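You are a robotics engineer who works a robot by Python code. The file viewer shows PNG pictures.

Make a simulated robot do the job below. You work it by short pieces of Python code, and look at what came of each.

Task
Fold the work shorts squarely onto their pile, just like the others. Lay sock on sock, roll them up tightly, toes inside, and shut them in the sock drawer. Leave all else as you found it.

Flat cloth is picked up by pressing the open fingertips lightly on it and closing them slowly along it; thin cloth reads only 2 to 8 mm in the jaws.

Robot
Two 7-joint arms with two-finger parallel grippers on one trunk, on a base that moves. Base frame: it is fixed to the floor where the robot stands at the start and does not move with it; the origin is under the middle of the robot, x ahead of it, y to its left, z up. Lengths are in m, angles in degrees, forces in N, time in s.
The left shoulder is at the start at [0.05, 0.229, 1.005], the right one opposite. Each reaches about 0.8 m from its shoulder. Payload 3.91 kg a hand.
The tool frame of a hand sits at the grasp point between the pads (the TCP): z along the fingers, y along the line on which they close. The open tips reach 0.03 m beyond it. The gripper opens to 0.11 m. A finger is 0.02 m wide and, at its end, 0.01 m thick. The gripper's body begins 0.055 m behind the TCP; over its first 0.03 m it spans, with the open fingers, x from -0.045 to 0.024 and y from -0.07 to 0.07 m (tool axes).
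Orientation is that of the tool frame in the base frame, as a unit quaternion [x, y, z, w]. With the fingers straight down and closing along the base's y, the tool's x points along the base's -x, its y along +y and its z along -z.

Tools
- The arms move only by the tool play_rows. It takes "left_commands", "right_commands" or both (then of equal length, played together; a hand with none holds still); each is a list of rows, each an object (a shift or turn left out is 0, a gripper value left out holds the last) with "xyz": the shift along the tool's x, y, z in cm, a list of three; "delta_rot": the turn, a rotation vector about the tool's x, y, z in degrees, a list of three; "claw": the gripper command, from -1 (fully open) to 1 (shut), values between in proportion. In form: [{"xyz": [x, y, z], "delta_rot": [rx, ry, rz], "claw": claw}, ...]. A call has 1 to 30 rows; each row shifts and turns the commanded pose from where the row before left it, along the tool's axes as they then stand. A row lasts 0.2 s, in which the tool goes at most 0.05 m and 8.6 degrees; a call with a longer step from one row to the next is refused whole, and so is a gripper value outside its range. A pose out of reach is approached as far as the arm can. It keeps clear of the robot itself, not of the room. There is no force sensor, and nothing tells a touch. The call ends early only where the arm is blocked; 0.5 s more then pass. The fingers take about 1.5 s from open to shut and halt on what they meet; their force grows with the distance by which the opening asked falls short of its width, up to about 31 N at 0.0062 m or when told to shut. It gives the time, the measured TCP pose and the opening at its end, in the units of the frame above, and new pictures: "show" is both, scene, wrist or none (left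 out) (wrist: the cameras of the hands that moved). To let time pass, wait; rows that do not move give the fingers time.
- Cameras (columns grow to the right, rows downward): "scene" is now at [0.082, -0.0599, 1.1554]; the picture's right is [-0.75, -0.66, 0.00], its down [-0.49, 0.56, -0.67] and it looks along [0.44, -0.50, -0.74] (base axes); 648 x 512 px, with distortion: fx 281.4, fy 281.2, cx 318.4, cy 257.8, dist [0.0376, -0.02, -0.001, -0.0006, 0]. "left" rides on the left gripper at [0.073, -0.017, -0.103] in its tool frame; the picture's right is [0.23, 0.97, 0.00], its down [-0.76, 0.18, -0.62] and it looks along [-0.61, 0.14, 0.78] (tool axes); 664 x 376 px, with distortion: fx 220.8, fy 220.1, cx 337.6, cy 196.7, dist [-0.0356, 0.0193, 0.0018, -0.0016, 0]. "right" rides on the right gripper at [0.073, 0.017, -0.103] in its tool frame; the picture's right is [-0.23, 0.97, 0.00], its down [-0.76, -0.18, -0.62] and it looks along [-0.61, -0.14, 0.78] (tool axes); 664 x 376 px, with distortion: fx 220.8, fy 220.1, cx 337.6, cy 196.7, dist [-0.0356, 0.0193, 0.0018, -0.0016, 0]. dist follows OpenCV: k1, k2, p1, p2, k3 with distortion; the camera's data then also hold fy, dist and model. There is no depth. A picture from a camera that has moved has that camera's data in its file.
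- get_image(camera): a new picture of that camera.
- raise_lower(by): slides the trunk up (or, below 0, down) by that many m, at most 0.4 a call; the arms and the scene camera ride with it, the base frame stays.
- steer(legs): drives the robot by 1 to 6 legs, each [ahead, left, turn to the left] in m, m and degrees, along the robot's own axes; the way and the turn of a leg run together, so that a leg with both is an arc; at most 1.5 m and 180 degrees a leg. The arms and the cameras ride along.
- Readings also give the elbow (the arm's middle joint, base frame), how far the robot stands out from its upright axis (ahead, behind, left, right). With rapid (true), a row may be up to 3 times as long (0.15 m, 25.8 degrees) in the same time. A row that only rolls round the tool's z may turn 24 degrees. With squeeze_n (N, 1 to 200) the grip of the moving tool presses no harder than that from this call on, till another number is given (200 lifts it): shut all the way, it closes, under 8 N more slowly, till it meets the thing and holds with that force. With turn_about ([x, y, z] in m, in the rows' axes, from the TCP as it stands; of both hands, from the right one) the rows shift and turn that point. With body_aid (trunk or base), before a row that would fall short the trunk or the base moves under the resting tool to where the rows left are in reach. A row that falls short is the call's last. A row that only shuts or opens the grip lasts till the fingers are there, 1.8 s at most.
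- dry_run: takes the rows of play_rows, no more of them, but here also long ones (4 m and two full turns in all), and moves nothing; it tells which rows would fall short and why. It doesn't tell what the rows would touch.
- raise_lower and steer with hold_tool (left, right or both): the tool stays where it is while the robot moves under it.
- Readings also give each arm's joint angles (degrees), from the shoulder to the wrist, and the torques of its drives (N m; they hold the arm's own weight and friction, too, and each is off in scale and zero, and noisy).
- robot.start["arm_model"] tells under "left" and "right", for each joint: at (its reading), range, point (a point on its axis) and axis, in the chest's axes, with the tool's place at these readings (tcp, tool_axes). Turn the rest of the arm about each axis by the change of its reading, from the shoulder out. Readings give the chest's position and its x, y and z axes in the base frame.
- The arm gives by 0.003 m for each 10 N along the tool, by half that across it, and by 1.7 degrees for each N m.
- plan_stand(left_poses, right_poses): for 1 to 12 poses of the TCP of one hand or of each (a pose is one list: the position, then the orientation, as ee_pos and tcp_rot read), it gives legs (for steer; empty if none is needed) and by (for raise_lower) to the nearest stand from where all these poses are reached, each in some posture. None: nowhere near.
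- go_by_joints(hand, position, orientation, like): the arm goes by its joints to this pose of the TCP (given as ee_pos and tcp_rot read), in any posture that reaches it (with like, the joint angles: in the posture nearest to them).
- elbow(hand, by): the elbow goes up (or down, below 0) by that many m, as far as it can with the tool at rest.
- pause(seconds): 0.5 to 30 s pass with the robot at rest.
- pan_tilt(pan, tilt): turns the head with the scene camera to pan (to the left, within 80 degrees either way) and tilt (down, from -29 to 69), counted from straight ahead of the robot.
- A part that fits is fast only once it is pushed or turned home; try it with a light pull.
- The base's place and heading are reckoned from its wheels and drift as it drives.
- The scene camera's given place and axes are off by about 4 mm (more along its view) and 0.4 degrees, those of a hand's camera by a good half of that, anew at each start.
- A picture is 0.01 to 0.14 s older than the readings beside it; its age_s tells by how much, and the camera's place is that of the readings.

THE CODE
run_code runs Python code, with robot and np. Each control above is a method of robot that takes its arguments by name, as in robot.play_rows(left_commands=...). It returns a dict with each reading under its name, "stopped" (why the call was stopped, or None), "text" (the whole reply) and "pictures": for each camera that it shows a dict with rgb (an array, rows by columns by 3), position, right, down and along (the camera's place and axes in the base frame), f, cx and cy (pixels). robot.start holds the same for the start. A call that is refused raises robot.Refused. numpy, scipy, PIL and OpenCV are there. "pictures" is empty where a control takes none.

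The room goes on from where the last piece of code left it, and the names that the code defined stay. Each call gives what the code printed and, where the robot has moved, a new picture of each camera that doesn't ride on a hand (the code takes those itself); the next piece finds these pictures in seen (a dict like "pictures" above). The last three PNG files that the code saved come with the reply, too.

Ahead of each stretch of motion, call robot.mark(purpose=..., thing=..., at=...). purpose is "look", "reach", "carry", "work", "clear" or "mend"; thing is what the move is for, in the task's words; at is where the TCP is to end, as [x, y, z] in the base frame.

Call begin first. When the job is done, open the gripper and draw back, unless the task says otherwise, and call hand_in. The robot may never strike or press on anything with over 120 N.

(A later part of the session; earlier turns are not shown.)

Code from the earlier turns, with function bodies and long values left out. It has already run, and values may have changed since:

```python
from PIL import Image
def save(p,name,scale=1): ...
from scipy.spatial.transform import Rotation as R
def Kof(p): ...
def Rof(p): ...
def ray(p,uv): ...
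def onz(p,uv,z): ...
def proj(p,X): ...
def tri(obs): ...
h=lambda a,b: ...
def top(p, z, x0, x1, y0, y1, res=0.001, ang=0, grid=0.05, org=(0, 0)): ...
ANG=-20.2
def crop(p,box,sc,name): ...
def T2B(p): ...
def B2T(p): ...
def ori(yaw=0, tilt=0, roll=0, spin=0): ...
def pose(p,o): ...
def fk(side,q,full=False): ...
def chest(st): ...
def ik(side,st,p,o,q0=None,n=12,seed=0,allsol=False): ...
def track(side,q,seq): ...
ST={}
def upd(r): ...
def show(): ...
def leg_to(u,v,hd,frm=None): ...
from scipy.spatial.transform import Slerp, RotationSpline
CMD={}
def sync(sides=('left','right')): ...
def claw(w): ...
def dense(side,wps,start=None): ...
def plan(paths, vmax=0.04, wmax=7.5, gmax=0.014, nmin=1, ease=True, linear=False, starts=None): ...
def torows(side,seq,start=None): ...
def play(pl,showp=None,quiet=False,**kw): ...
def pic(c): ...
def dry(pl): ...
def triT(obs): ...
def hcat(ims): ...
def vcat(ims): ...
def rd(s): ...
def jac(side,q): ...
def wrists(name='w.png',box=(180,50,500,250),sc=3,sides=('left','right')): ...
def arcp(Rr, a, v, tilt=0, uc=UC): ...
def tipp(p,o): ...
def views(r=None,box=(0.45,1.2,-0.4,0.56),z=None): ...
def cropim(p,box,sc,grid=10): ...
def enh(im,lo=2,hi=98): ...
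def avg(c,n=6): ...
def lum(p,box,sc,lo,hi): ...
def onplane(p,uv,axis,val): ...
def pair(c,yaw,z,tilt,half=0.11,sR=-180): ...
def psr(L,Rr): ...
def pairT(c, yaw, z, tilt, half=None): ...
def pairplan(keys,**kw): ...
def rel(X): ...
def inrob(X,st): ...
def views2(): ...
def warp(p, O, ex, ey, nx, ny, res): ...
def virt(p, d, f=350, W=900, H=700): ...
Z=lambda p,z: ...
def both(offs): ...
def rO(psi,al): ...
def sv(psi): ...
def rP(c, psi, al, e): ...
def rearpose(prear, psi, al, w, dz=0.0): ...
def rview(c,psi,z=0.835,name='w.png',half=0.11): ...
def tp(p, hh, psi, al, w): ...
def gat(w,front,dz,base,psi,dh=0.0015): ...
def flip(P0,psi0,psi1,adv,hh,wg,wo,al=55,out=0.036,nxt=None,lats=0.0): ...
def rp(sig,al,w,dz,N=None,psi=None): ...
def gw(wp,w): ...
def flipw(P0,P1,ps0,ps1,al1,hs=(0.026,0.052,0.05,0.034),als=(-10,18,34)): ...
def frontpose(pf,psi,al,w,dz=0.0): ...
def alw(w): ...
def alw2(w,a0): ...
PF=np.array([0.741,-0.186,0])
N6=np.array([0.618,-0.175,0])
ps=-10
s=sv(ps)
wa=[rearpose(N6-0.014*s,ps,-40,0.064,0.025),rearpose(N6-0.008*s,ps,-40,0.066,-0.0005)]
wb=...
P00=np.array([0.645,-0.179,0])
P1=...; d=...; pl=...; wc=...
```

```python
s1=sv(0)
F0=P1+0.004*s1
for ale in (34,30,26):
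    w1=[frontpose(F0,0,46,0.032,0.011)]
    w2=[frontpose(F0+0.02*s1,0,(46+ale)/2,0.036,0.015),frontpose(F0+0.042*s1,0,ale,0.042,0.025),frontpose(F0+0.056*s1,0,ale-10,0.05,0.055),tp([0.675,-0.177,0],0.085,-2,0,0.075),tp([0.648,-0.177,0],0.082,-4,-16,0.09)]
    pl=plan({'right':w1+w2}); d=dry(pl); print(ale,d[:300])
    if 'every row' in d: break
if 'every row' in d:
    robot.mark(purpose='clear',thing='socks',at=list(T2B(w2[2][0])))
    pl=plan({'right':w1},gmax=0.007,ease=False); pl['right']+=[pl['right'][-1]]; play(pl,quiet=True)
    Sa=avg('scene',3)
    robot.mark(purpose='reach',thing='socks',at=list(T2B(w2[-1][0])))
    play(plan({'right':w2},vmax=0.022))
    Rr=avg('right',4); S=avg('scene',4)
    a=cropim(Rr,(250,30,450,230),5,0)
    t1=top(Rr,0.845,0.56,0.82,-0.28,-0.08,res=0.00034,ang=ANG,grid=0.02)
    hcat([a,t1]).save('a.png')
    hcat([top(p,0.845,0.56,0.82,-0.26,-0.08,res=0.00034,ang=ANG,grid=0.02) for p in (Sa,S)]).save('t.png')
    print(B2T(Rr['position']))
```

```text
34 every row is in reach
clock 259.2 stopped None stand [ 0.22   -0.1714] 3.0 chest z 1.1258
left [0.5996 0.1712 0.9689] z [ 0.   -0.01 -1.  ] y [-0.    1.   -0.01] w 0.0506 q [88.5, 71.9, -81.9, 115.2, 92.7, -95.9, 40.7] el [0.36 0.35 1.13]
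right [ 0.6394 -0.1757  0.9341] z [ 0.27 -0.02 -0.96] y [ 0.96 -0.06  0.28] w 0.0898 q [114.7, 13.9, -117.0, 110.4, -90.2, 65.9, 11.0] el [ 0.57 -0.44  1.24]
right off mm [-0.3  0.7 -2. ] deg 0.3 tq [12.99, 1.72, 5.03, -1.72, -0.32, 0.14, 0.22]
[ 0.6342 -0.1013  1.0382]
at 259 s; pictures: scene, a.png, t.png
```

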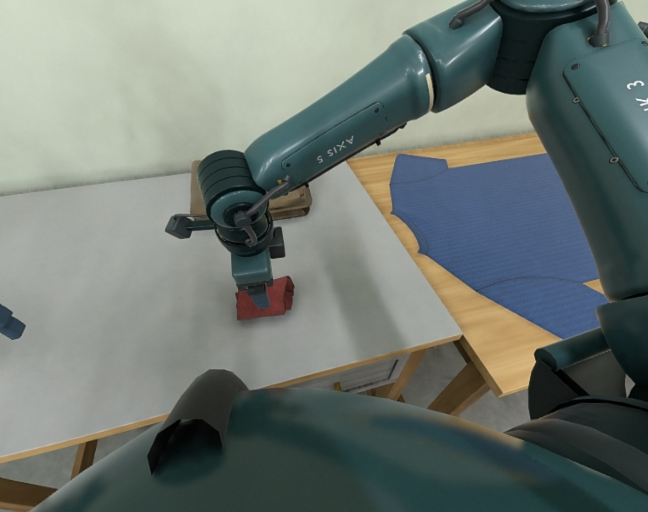

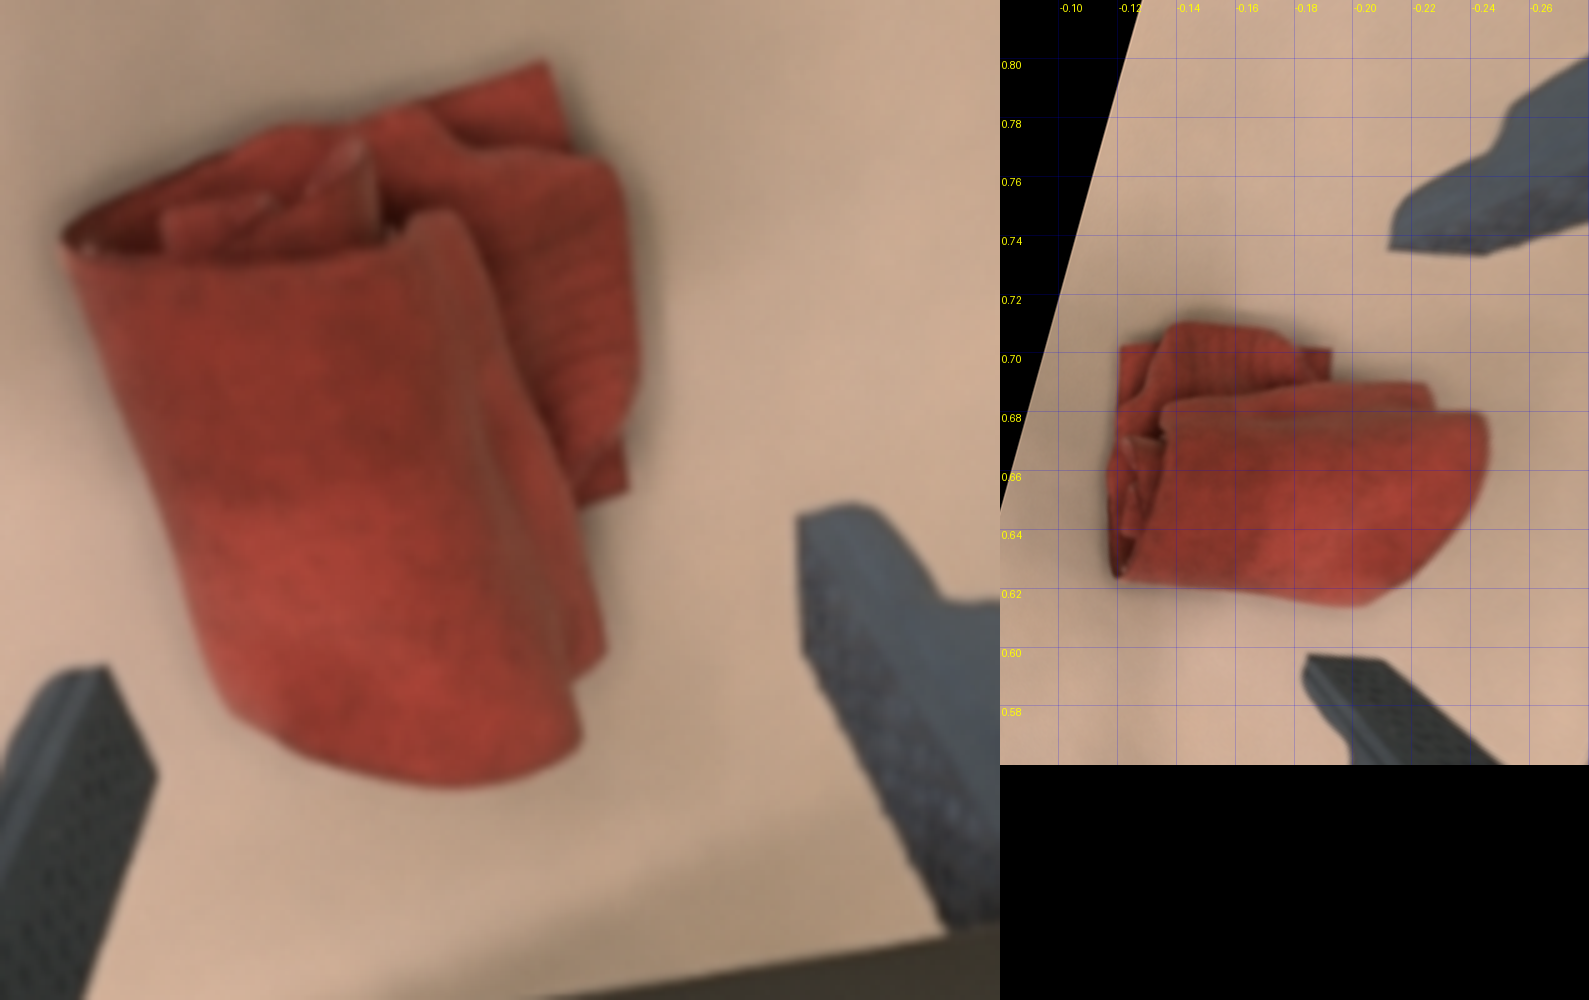

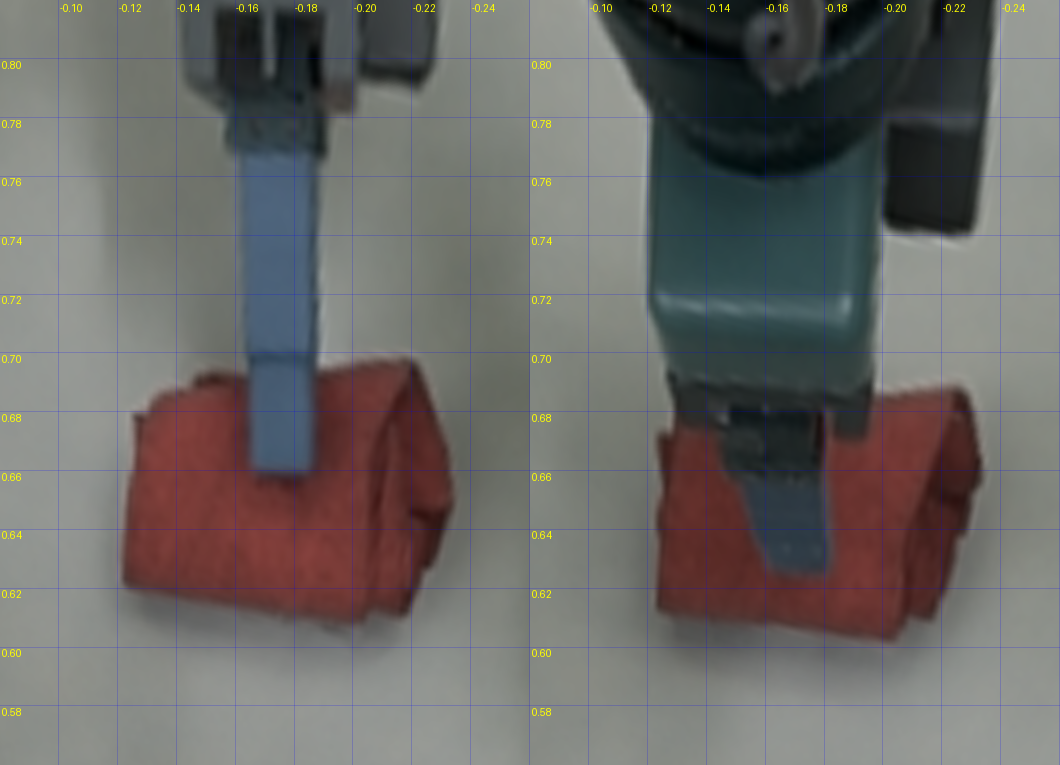

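```python
N6=np.array([0.612,-0.173,0]); ps=-5; s=sv(ps)
wa=[rearpose(N6-0.016*s,ps,-32,0.072,0.03),rearpose(N6-0.008*s,ps,-34,0.070,-0.0005)]
wb=[rearpose(N6+0.003*s,ps,-35,0.05,-0.0005),rearpose(N6+0.012*s,ps,-37,0.03,-0.0005),gw(rearpose(N6+0.020*s,ps,-40,0.013,0.0),0.0)]
pl=plan({'right':wa+wb}); d=dry(pl); print(d[:300])
if 'every row' in d:
    robot.mark(purpose='reach',thing='socks',at=list(T2B(wa[-1][0])))
    play(plan({'right':wa},vmax=0.03))
    robot.mark(purpose='work',thing='socks',at=list(T2B(wb[-1][0])))
    pl=plan({'right':wb},gmax=0.007,ease=False); pl['right']+= [pl['right'][-1]]*2
    play(pl)
    Rr=avg('right',4); S=avg('scene',4)
    a=cropim(Rr,(230,40,450,240),5,0)
    t1=top(Rr,0.84,0.56,0.82,-0.28,-0.08,res=0.00034,ang=ANG,grid=0.02)
    hcat([a,t1]).save('a.png')
```

```text
every row is in reach
clock 260.6 stopped None stand [ 0.22   -0.1714] 3.0 chest z 1.126
left [0.5994 0.1712 0.9688] z [ 0.   -0.01 -1.  ] y [-0.    1.   -0.01] w 0.0506 q [88.4, 71.9, -81.9, 115.2, 92.6, -95.9, 40.7] el [0.36 0.35 1.13]
right [ 0.6161 -0.1727  0.8731] z [ 0.56 -0.05 -0.83] y [ 0.83 -0.07  0.56] w 0.07 q [111.6, 2.0, -127.5, 119.5, -119.0, 68.7, 44.3] el [ 0.57 -0.38  1.23]
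right off mm [-0.1  0.7 -0.6] deg 0.1 tq [10.43, 2.4, 3.38, -0.35, -0.11, 0.2, 0.16]
clock 263.4 stopped None stand [ 0.22   -0.1714] 3.0 chest z 1.126
left [0.599  0.1712 0.9691] z [ 0.   -0.01 -1.  ] y [-0.    1.   -0.01] w 0.0506 q [88.4, 71.9, -81.9, 115.2, 92.6, -95.9, 40.7] el [0.36 0.35 1.13]
right [ 0.6171 -0.1722  0.859 ] z [ 0.64 -0.06 -0.76] y [ 0.76 -0.06  0.65] w 0.0133 q [108.9, -1.9, -130.3, 119.4, -126.1, 73.7, 51.1] el [ 0.58 -0.36  1.21]
right off mm [-0.6  1.3  1.4] deg 0.4 tq [9.2, 1.63, 2.14, -0.41, -0.1, -0.1, 0.24]
at 263 s; pictures: scene, a.png
```

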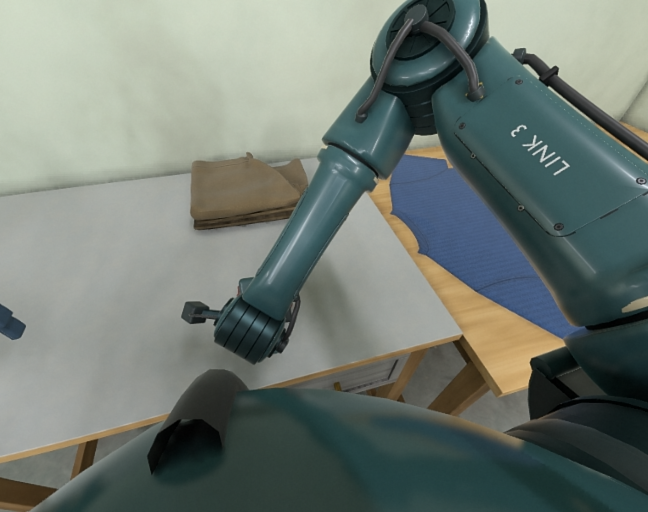

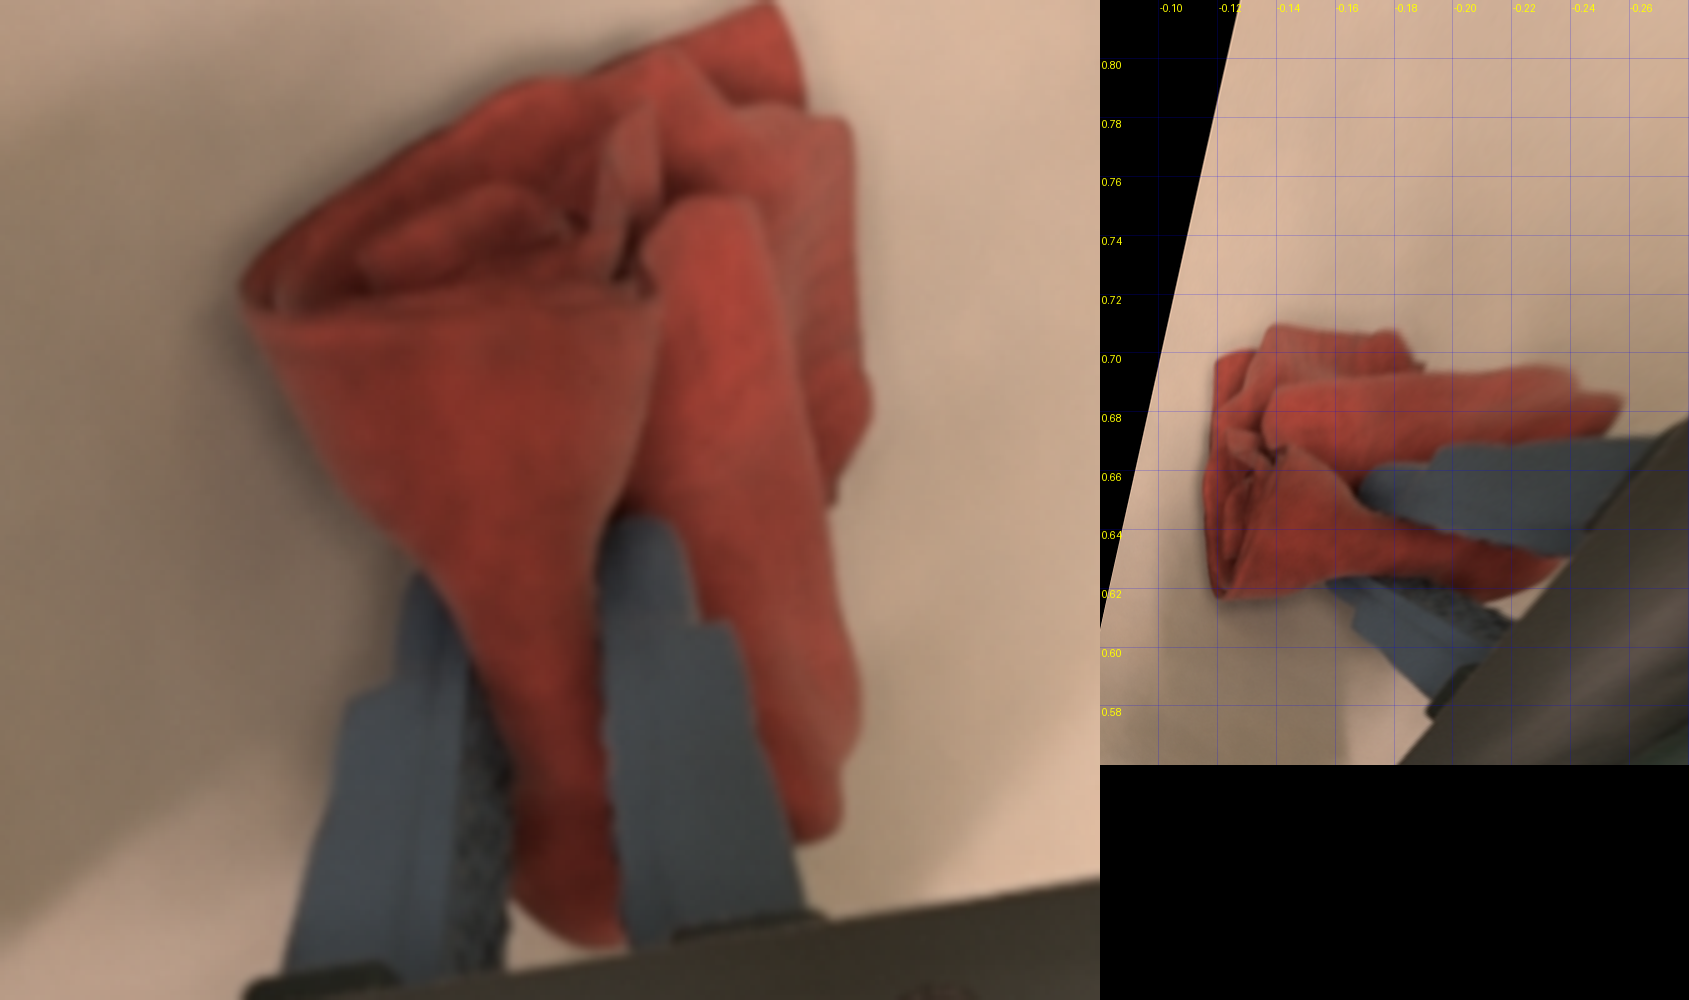

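```python
P00=np.array([0.637,-0.175,0])
for back,ale in ((0.032,46),(0.04,46),(0.05,44)):
    b=np.array([-back,0,0]); P0=P00+b; P1=P0+0.062*sv(2)
    wc=[tp(P0,0.018,ps,-28,0)]+flipw(P0,P1,ps,0,ale,hs=(0.029,0.036,0.032,0.023),als=(-10,14,33))
    pl=plan({'right':wc+[tp(P1+0.02*sv(0),0.036,0,ale-4,0.035)]}); d=dry(pl); print(back,ale,d[:200])
    if 'every row' in d: break
if 'every row' in d:
    robot.mark(purpose='work',thing='socks',at=list(T2B(wc[-1][0])))
    play(plan({'right':wc},vmax=0.025,wmax=7))
    Rr=avg('right',4); S=avg('scene',4)
    a=cropim(Rr,(220,10,460,240),4.3,0)
    t1=top(S,0.845,0.54,0.80,-0.28,-0.08,res=0.00034,ang=ANG,grid=0.02)
    hcat([a,t1]).save('a.png')
    top(Rr,0.826,0.54,0.80,-0.28,-0.08,res=0.00034,ang=ANG,grid=0.02).save('t.png')
```

```text
0.032 46 every row is in reach
clock 266.5 stopped None stand [ 0.22   -0.1714] 3.0 chest z 1.127
left [0.5993 0.1711 0.9691] z [ 0.   -0.01 -1.  ] y [-0.    1.   -0.01] w 0.0506 q [88.3, 71.9, -82.0, 115.3, 92.5, -95.7, 40.7] el [0.36 0.35 1.13]
right [ 0.6881 -0.1713  0.8692] z [-0.72 -0.   -0.69] y [ 0.69 -0.   -0.72] w 0.0126 q [81.9, -7.1, -110.0, 26.9, -49.2, 111.8, -51.9] el [ 0.58 -0.33  1.08]
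right off mm [-0.5  1.5  0.1] deg 0.3 tq [15.54, 0.27, 1.76, -0.89, 0.19, 0.22, 0.12]
at 268 s; pictures: scene, a.png, t.png
```

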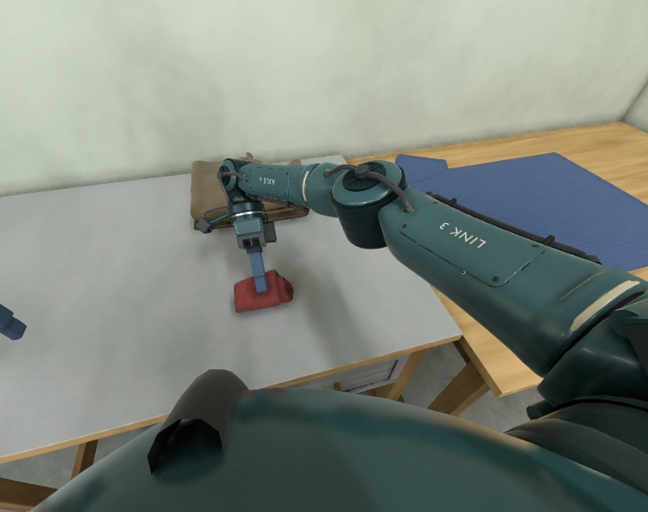

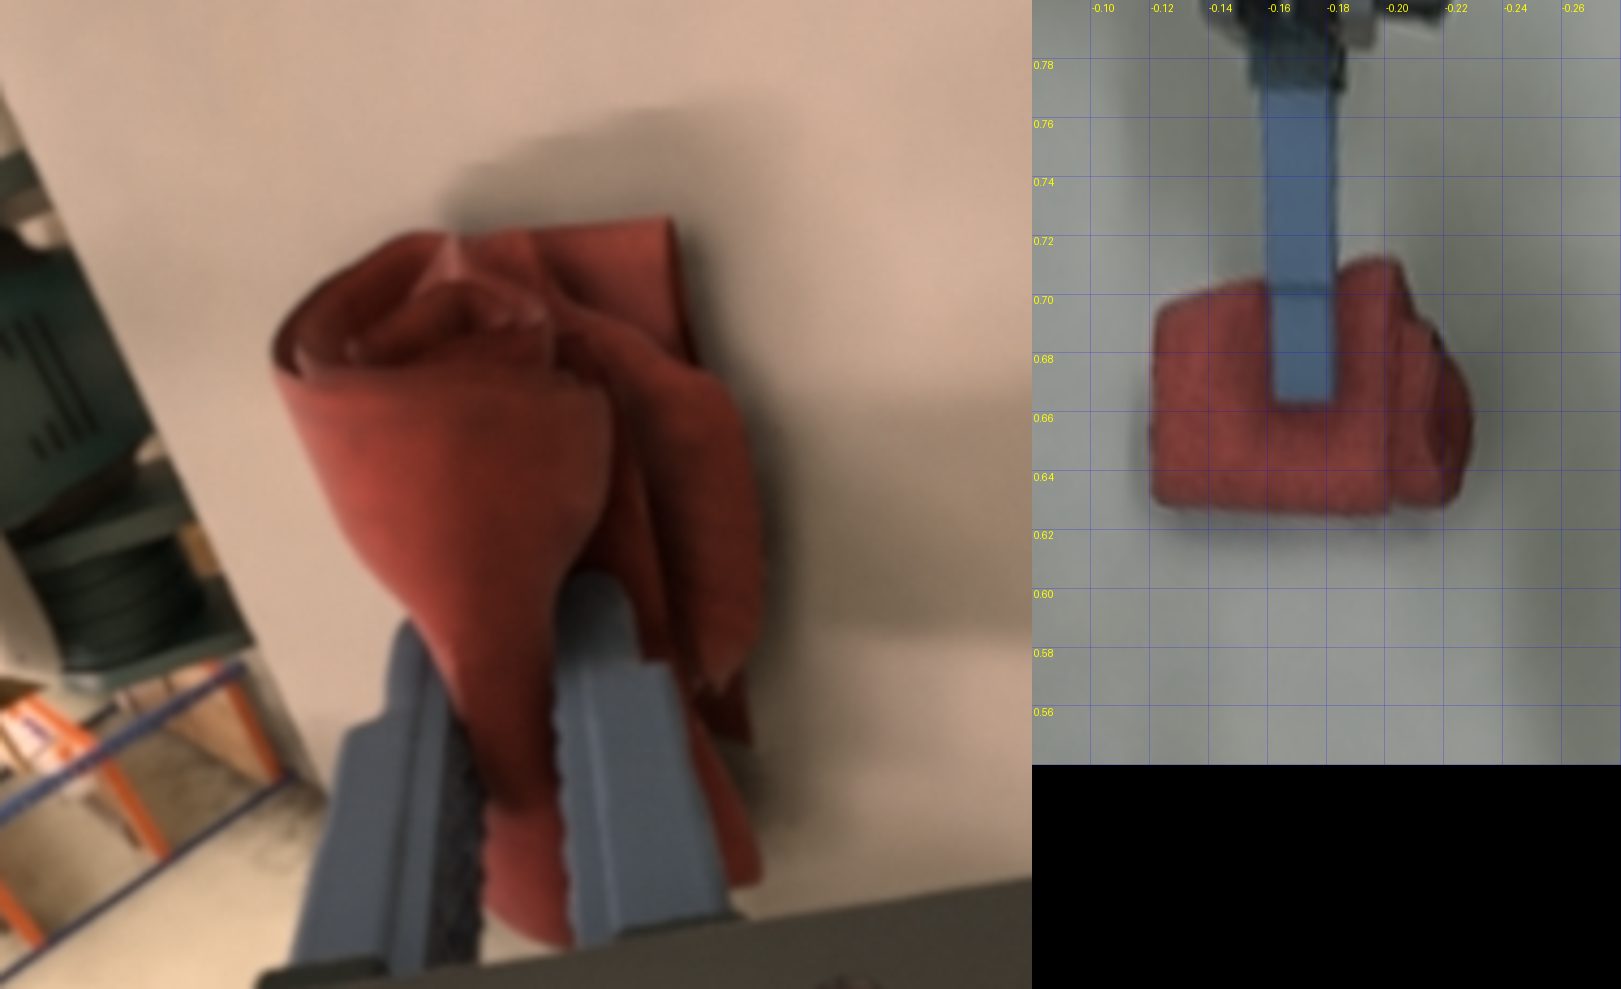

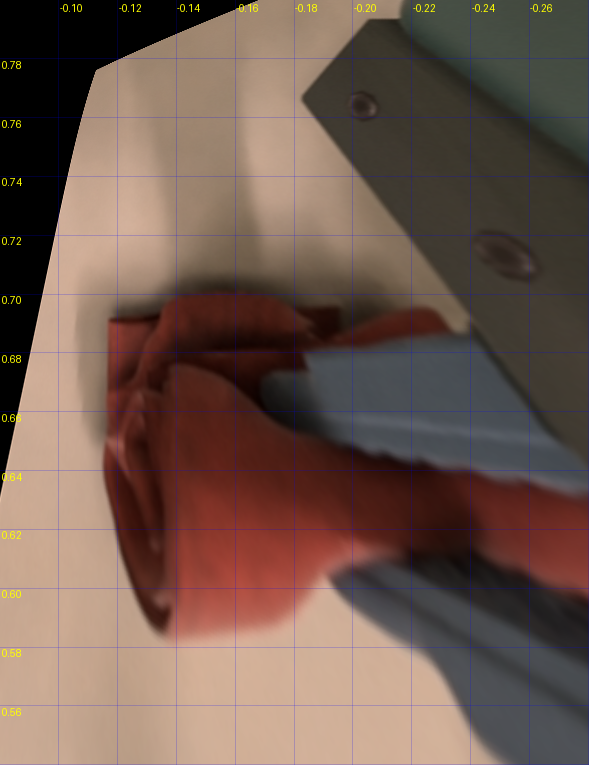

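```python
s1=sv(0)
F0=P1+0.004*s1; ale=34
w1=[frontpose(F0,0,46,0.032,0.010)]
w2=[frontpose(F0+0.02*s1,0,(46+ale)/2,0.036,0.014),frontpose(F0+0.044*s1,0,ale,0.042,0.022),frontpose(F0+0.062*s1,0,ale-10,0.05,0.055),tp([0.68,-0.174,0],0.088,-1,0,0.075),tp([0.655,-0.173,0],0.085,-2,-16,0.092)]
pl=plan({'right':w1+w2}); d=dry(pl); print(ale,d[:300])
if 'every row' in d:
    robot.mark(purpose='clear',thing='socks',at=list(T2B(w2[2][0])))
    pl=plan({'right':w1},gmax=0.007,ease=False); pl['right']+=[pl['right'][-1]]; play(pl,quiet=True)
    Sa=avg('scene',3)
    robot.mark(purpose='reach',thing='socks',at=list(T2B(w2[-1][0])))
    play(plan({'right':w2},vmax=0.022))
    Rr=avg('right',4); S=avg('scene',4)
    a=cropim(Rr,(250,30,450,230),5,0)
    t1=top(Rr,0.845,0.56,0.82,-0.28,-0.08,res=0.00034,ang=ANG,grid=0.02)
    hcat([a,t1]).save('a.png')
    hcat([top(p,0.845,0.56,0.82,-0.26,-0.08,res=0.00034,ang=ANG,grid=0.02) for p in (Sa,S)]).save('t.png')
    print(B2T(Rr['position']))
```

```text
34 every row is in reach
clock 272.1 stopped None stand [ 0.22   -0.1714] 3.0 chest z 1.1256
left [0.5994 0.1713 0.9689] z [ 0.   -0.01 -1.  ] y [-0.    1.   -0.01] w 0.0506 q [88.5, 71.9, -81.9, 115.2, 92.7, -95.9, 40.7] el [0.36 0.35 1.12]
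right [ 0.6462 -0.1714  0.9379] z [ 0.28 -0.01 -0.96] y [ 0.96 -0.03  0.28] w 0.0918 q [118.1, 11.8, -120.3, 109.0, -87.2, 61.7, 7.8] el [ 0.56 -0.43  1.26]
right off mm [-0.5  1.3 -1.2] deg 0.5 tq [12.49, 2.0, 4.97, -2.42, -0.14, 0.12, 0.14]
[ 0.6377 -0.0972  1.0417]
at 272 s; pictures: scene, a.png, t.png
```

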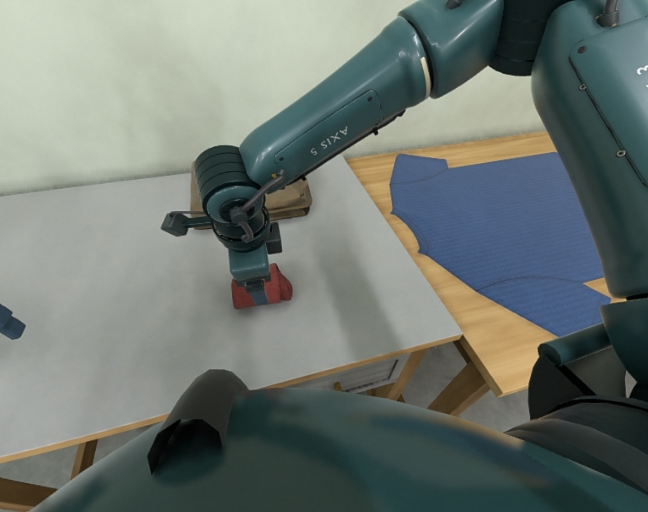

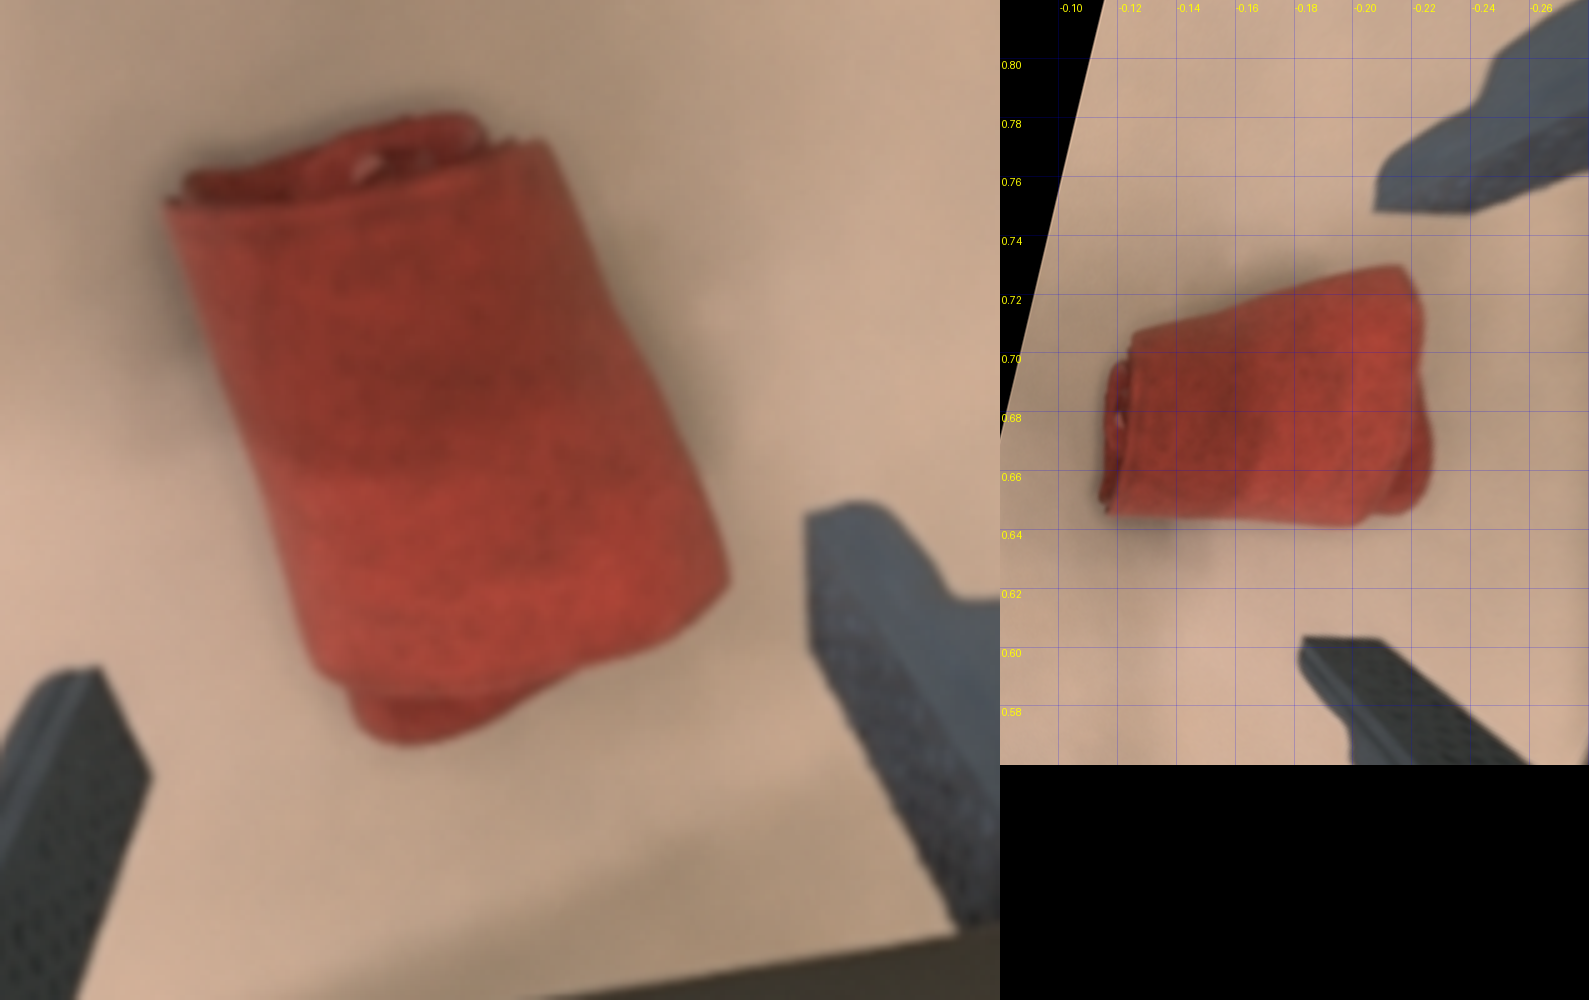

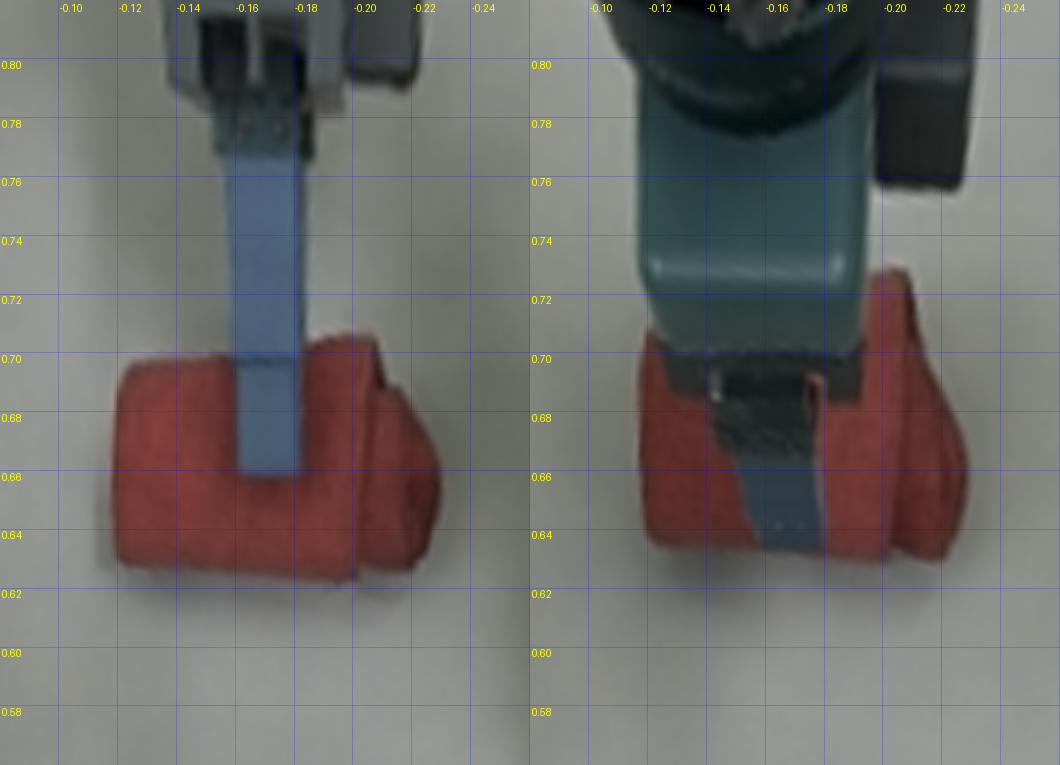

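```python
qL=np.array(ST['left_joint angles']); qR=np.array(ST['right_joint angles'])
def path_seq(st0,st1,p0,o0,p1,o1,n=8):
    sl=Slerp([0,1],R.concatenate([o0,o1]))
    return [(tuple(np.array(st0)+(np.array(st1)-st0)*t),np.array(p0)+(np.array(p1)-p0)*t,sl(t)) for t in np.linspace(0,1,n+1)[1:]]
def trk(side,q,seq,every=1):
    worst=0
    for i,(st,p,o) in enumerate(seq):
        e,q,el=ik(side,st,p,o,q0=q); worst=max(worst,e)
        if (i+1)%every==0: print('  ',side,np.round(p,2),'err %.1f'%worst,np.round(q),np.round(el,2)); worst=0
    return q
stA=(-0.08,-0.25,3,1.02)
oL0=CMD['left'][1]
for spin in (-90,90):
  for tilt,gam in ((65,25),(80,25)):
    print('spin',spin,'tilt',tilt,'gam',gam)
    oH=ori(tilt=tilt,roll=-gam,spin=spin)
    pL=np.array([0.60-0.30,0.171-0.08,0.969-0.106])
    q=trk('left',qL,path_seq(stA,stA,pL,oL0,[0.39,-0.19,0.745],oH),4)
    q=trk('left',q,path_seq(stA,stA,[0.39,-0.19,0.745],oH,[0.452,-0.215,0.724],oH,2),2)
    q=trk('left',q,path_seq(stA,stA,[0.452,-0.215,0.724],oH,[0.21,-0.215,0.724],oH,6),3)
    print(psr([pose([0.452,-0.215,0.724],oH),pose([0.21,-0.215,0.724],oH)],[pose([0.38,-0.25,0.69],ori(tilt=15,spin=90)),pose([0.38,-0.25,0.9],ori(tilt=15,spin=90))]))
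```

```text
spin -90 tilt 65 gam 25
   left [ 0.34 -0.05  0.8 ] err 0.0 [ 83.  54. -97. 133.  41. -78.  35.] [0.14 0.23 0.99]
   left [ 0.39 -0.19  0.74] err 0.0 [ 54.  40. -91. 117. -13. -50.   3.] [0.15 0.17 0.87]
   left [ 0.45 -0.22  0.72] err 0.0 [ 53.  31. -86. 100. -10. -42.  -1.] [0.17 0.13 0.85]
   left [ 0.33 -0.22  0.72] err 0.0 [ 38.  37. -85. 122. -22. -56.  -4.] [0.11 0.16 0.82]
   left [ 0.21 -0.22  0.72] err 0.0 [ 18.  39. -87. 135. -41. -65.  -8.] [0.03 0.16 0.78]
Traceback (most recent call last):
  File "code99", line 21, in <module>
    print(psr([pose([0.452,-0.215,0.724],oH),pose([0.21,-0.215,0.724],oH)],[pose([0.38,-0.25,0.69],ori(tilt=15,spin=90)),pose([0.38,-0.25,0.9],ori(tilt=15,spin=90))]))
          ~~~^^^^^^^^^^^^^^^^^^^^^^^^^^^^^^^^^^^^^^^^^^^^^^^^^^^^^^^^^^^^^^^^^^^^^^^^^^^^^^^^^^^^^^^^^^^^^^^^^^^^^^^^^^^^^^^^^^^^^^^^^^^^^^^^^^^^^^^^^^^^^^^^^^^^^^^^^
  File "code28", line 13, in psr
    r=ps(L,Rr); x,y,hd=ST['robot x, y, heading']
TypeError: 'int' object is not callable
at 272 s; pictures: none, as the robot has not moved
```

```python
def psr(L,Rr):
    kw={}
    if L: kw['left_poses']=[[float(x) for x in p] for p in L]
    if Rr: kw['right_poses']=[[float(x) for x in p] for p in Rr]
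    r=robot.plan_stand(**kw); x,y,hd=ST['robot x, y, heading']
    if r is None or r.get('legs') is None: return None
    p=np.array([x,y,0.])
    for a,l,t in r['legs']:
        p=p+R.from_euler('z',hd,degrees=True).apply([a,l,0]); hd+=t
    return B2T(p)[:2],hd-ANG,r['by']
stA=(-0.08,-0.25,3,1.02)
for spin in (-90,90):
  for tilt,gam in ((65,25),(80,20)):
    print('spin',spin,'tilt',tilt,'gam',gam)
    oH=ori(tilt=tilt,roll=-gam,spin=spin)
    pL=np.array([0.60-0.30,0.171-0.08,0.969-0.106])
    q=trk('left',qL,path_seq(stA,stA,pL,oL0,[0.39,-0.19,0.745],oH),4)
    q=trk('left',q,path_seq(stA,stA,[0.39,-0.19,0.745],oH,[0.452,-0.215,0.724],oH,2),2)
    q=trk('left',q,path_seq(stA,stA,[0.452,-0.215,0.724],oH,[0.21,-0.215,0.724],oH,6),3)
    print(psr([pose([0.452,-0.215,0.724],oH),pose([0.21,-0.215,0.724],oH)],[pose([0.38,-0.25,0.69],ori(tilt=15,spin=90)),pose([0.38,-0.25,0.9],ori(tilt=15,spin=90))]))
print('right')
oR0=rO(0,-10); pR=np.array([0.67-0.30,-0.17-0.08,1.0-0.106])
for nm,oP in (('same dir',rO(0,0)),('d=+v',rO(90,20)),('d=-v',rO(-90,20))):
    print(nm); q=trk('right',qR,path_seq(stA,stA,pR,oR0,[0.38,-0.28,0.85],oP),4); q=trk('right',q,path_seq(stA,stA,[0.38,-0.28,0.85],oP,[0.38,-0.28,0.69],oP,4),4)
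```

```text
spin -90 tilt 65 gam 25
   left [ 0.34 -0.05  0.8 ] err 0.0 [ 83.  54. -97. 133.  41. -78.  35.] [0.14 0.23 0.99]
   left [ 0.39 -0.19  0.74] err 0.0 [ 54.  40. -91. 117. -13. -50.   3.] [0.15 0.17 0.87]
   left [ 0.45 -0.22  0.72] err 0.0 [ 53.  31. -86. 100. -10. -42.  -1.] [0.17 0.13 0.85]
   left [ 0.33 -0.22  0.72] err 0.0 [ 38.  37. -85. 122. -22. -56.  -4.] [0.11 0.16 0.82]
   left [ 0.21 -0.22  0.72] err 0.0 [ 18.  39. -87. 135. -41. -65.  -8.] [0.03 0.16 0.78]
(array([ 0.082 , -0.4039]), 3.0, -0.1)
spin -90 tilt 80 gam 20
   left [ 0.34 -0.05  0.8 ] err 0.0 [  85.   50. -104.  134.   31.  -85.   44.] [0.16 0.22 1.  ]
   left [ 0.39 -0.19  0.74] err 0.0 [ 48.  36. -92. 113. -38. -57.  10.] [0.14 0.16 0.84]
   left [ 0.45 -0.22  0.72] err 0.0 [ 46.  27. -86.  97. -38. -48.  10.] [0.16 0.12 0.82]
   left [ 0.33 -0.22  0.72] err 0.0 [ 31.  33. -85. 116. -47. -59.   2.] [0.09 0.14 0.79]
   left [ 0.21 -0.22  0.72] err 0.0 [ 11.  36. -86. 128. -65. -65.  -4.] [0.   0.15 0.76]
(array([ 0.082 , -0.4039]), 3.0, -0.1)
spin 90 tilt 65 gam 25
   left [ 0.34 -0.05  0.8 ] err 0.0 [ 75.  66. -85. 124.  75. -51.  90.] [0.08 0.26 0.98]
   left [ 0.39 -0.19  0.74] err 0.0 [  6.  15. -33. 117.   5. -46. 113.] [0.   0.05 0.72]
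   left [ 0.45 -0.22  0.72] err 0.0 [ 14.   8. -33. 100.   7. -40. 109.] [0.05 0.02 0.73]
   left [ 0.33 -0.22  0.72] err 0.0 [ -8.  10. -33. 122.  -4. -43. 109.] [-0.07  0.02  0.71]
   left [ 0.21 -0.22  0.72] err 0.0 [-31.  15. -39. 135. -22. -36. 115.] [-0.19  0.04  0.75]
(array([-0.0717, -0.3369]), 3.0, -0.1)
spin 90 tilt 80 gam 20
   left [ 0.34 -0.05  0.8 ] err 0.0 [ 70.  69. -84. 128.  63. -44.  94.] [0.06 0.27 0.98]
   left [ 0.39 -0.19  0.74] err 0.0 [ -3.   8. -30. 113. -13. -27. 111.] [-0.04  0.01  0.71]
   left [ 0.45 -0.22  0.72] err 0.0 [  7.   3. -31.  97. -16. -23. 116.] [ 0.01 -0.01  0.71]
   left [ 0.33 -0.22  0.72] err 0.0 [-15.   5. -32. 116. -25. -22. 114.] [-0.11 -0.01  0.72]
   left [ 0.21 -0.22  0.72] err 0.0 [-41.   4. -33. 128. -47. -10. 123.] [-0.23 -0.02  0.78]
(array([ 0.0859, -0.4788]), 18.0, -0.1)
right
same dir
   right [ 0.38 -0.26  0.87] err 0.0 [ 107.   20. -103.   97.  -80.   80.  -12.] [ 0.27 -0.55  1.1 ]
   right [ 0.38 -0.28  0.85] err 0.0 [ 103.   22. -103.   94.  -78.   81.  -17.] [ 0.27 -0.56  1.08]
   right [ 0.38 -0.28  0.69] err 0.0 [  78.   21. -100.   88. -101.   76.  -17.] [ 0.28 -0.55  0.96]
d=+v
   right [ 0.38 -0.26  0.87] err 0.0 [ 110.   14. -108.   90.  -73.   85.  -60.] [ 0.27 -0.52  1.12]
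   right [ 0.38 -0.28  0.85] err 0.0 [ 110.    7. -115.   85.  -73.   90. -107.] [ 0.28 -0.48  1.12]
   right [ 0.38 -0.28  0.69] err 0.0 [  85.    7. -111.   78.  -96.   87. -104.] [ 0.29 -0.48  0.98]
d=-v
   right [ 0.38 -0.26  0.87] err 0.0 [103.  25. -99.  97. -77.  77.  28.] [ 0.27 -0.57  1.08]
   right [ 0.38 -0.28  0.85] err 0.0 [ 93.  34. -92. 101. -81.  70.  68.] [ 0.26 -0.62  1.03]
   right [ 0.38 -0.28  0.69] err 0.0 [ 70.  32. -90.  94. -99.  62.  64.] [ 0.25 -0.61  0.92]
at 272 s; pictures: scene
```

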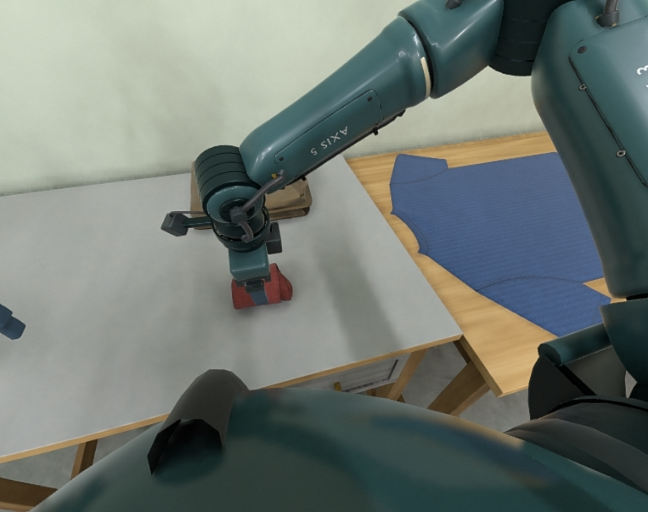

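```python
C=np.array([0.676,-0.168,0]); pz=4
wa=[tp(C-0.003*sv(pz),0.045,pz-1,-6,0.10),tp(C,0.008,pz,-3,0.10)]
wb=[tp(C,0.006,pz,-3,0.0)]
wl=[tp(C,0.035,pz,-3,0.0),tp(C-0.02*sv(0),0.12,pz,-3,0.0)]
d=dry(plan({'right':wa+wb+wl})); print(d[:200])
if 'every row' in d:
    robot.mark(purpose='reach',thing='socks',at=list(T2B(wa[-1][0])))
    play(plan({'right':wa},vmax=0.03))
    pl=plan({'right':wb},gmax=0.011,ease=False); pl['right']+=[pl['right'][-1]]*2
    play(pl,squeeze_n=12)
    Rr=avg('right',3); S=avg('scene',3)
    a=cropim(Rr,(230,40,450,240),5,0)
    t1=top(S,0.845,0.56,0.82,-0.28,-0.08,res=0.00034,ang=ANG,grid=0.02)
    hcat([a,t1]).save('a.png')
```

```text
every row is in reach
clock 273.2 stopped None stand [ 0.22   -0.1714] 3.0 chest z 1.1266
left [0.5994 0.1712 0.969 ] z [ 0.   -0.01 -1.  ] y [-0.    1.   -0.01] w 0.0506 q [88.4, 71.9, -81.9, 115.2, 92.6, -95.8, 40.7] el [0.36 0.35 1.13]
right [ 0.6747 -0.1672  0.8619] z [ 0.05 -0.   -1.  ] y [1.   0.07 0.05] w 0.0997 q [104.0, 9.9, -121.6, 91.7, -78.7, 60.8, -15.3] el [ 0.59 -0.42  1.19]
right off mm [ 0.3  0.9 -1.4] deg 0.3 tq [14.14, 1.93, 4.93, -1.01, -0.1, -0.11, 0.22]
clock 278.9 stopped None stand [ 0.22   -0.1714] 3.0 chest z 1.1265
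left [0.5993 0.1713 0.969 ] z [ 0.   -0.01 -1.  ] y [-0.    1.   -0.01] w 0.0506 q [88.4, 71.9, -81.9, 115.2, 92.6, -95.8, 40.7] el [0.36 0.35 1.13]
right [ 0.6749 -0.1669  0.8615] z [ 0.05  0.   -1.  ] y [1.   0.07 0.05] w 0.0205 q [103.8, 9.9, -121.5, 91.4, -78.6, 60.8, -15.6] el [ 0.59 -0.42  1.19]
right off mm [0.5 1.2 0.2] deg 0.2 tq [12.98, 1.47, 4.01, -1.25, -0.18, -0.04, 0.19]
at 279 s; pictures: scene, a.png
```

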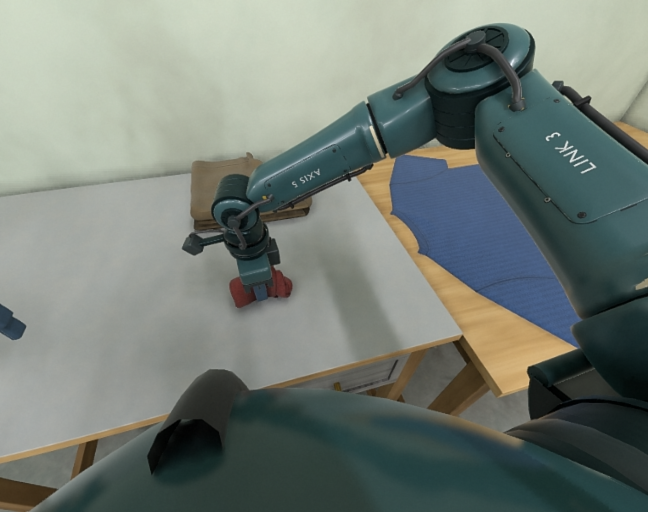

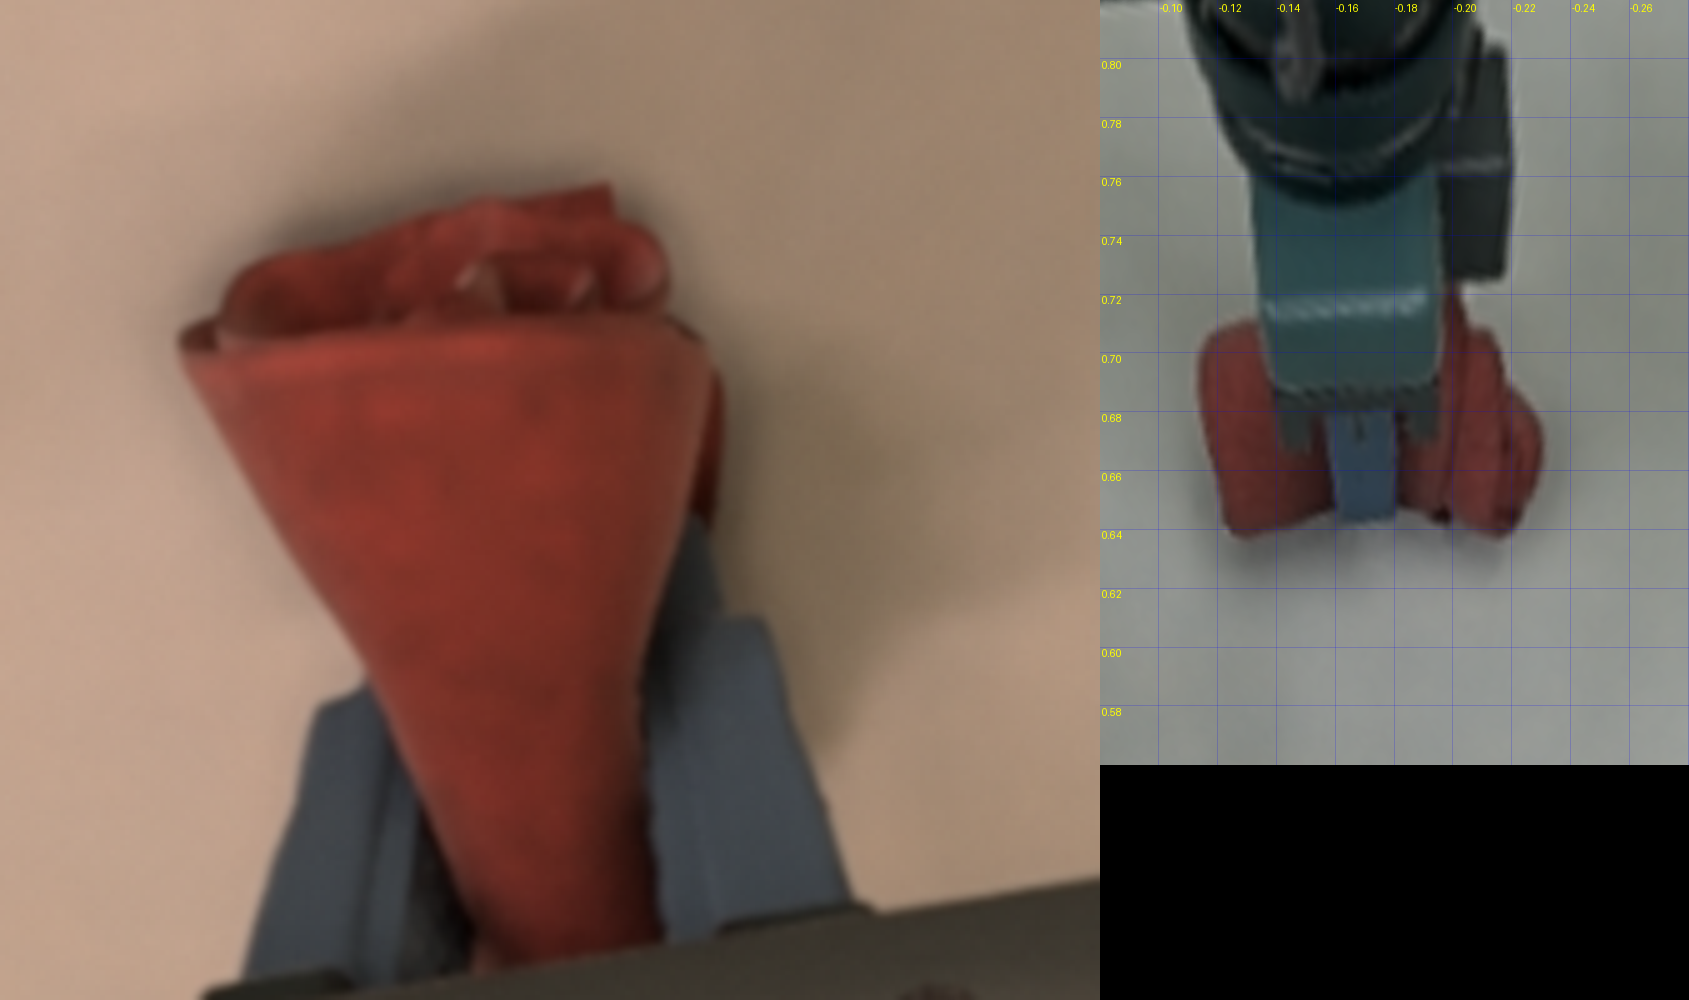

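```python
wl=[tp(C,0.04,pz,-3,0.0),tp([0.68,-0.20,0],0.12,pz,-3,0.0),(np.array([0.68,-0.255,1.03]),rO(pz,-3),0.0)]
pl=plan({'right':wl},vmax=0.035); d=dry(pl); print(d[:200])
if 'every row' in d:
    robot.mark(purpose='carry',thing='socks',at=list(T2B(wl[-1][0])))
    play(pl)
S0=robot.start['pictures']['scene']
S=pic('scene'); L=pic('left'); Rr=pic('right')
hcat([Image.fromarray(S0['rgb']),top(S0,0.0,-0.5,0.8,-1.2,0.3,res=0.0025,ang=ANG,grid=0.1)]).save('t.png')
vcat([Image.fromarray(p['rgb']) for p in(L,Rr)]).resize((996,1128)).save('w.png')
```

```text
every row is in reach
clock 280.9 stopped None stand [ 0.22   -0.1714] 3.0 chest z 1.1257
left [0.5995 0.1713 0.969 ] z [ 0.   -0.01 -1.  ] y [-0.    1.   -0.01] w 0.0506 q [88.4, 71.9, -81.9, 115.2, 92.7, -95.9, 40.7] el [0.36 0.35 1.13]
right [ 0.6796 -0.2537  1.0294] z [ 0.05 -0.   -1.  ] y [1.   0.07 0.05] w 0.0203 q [121.5, 28.2, -113.3, 99.6, -66.5, 78.1, -27.5] el [ 0.53 -0.52  1.27]
right off mm [-0.4  1.3 -0.6] deg 0.3 tq [13.24, 0.01, 5.6, -2.63, 0.01, 0.05, 0.18]
at 281 s; pictures: scene, t.png, w.png
```

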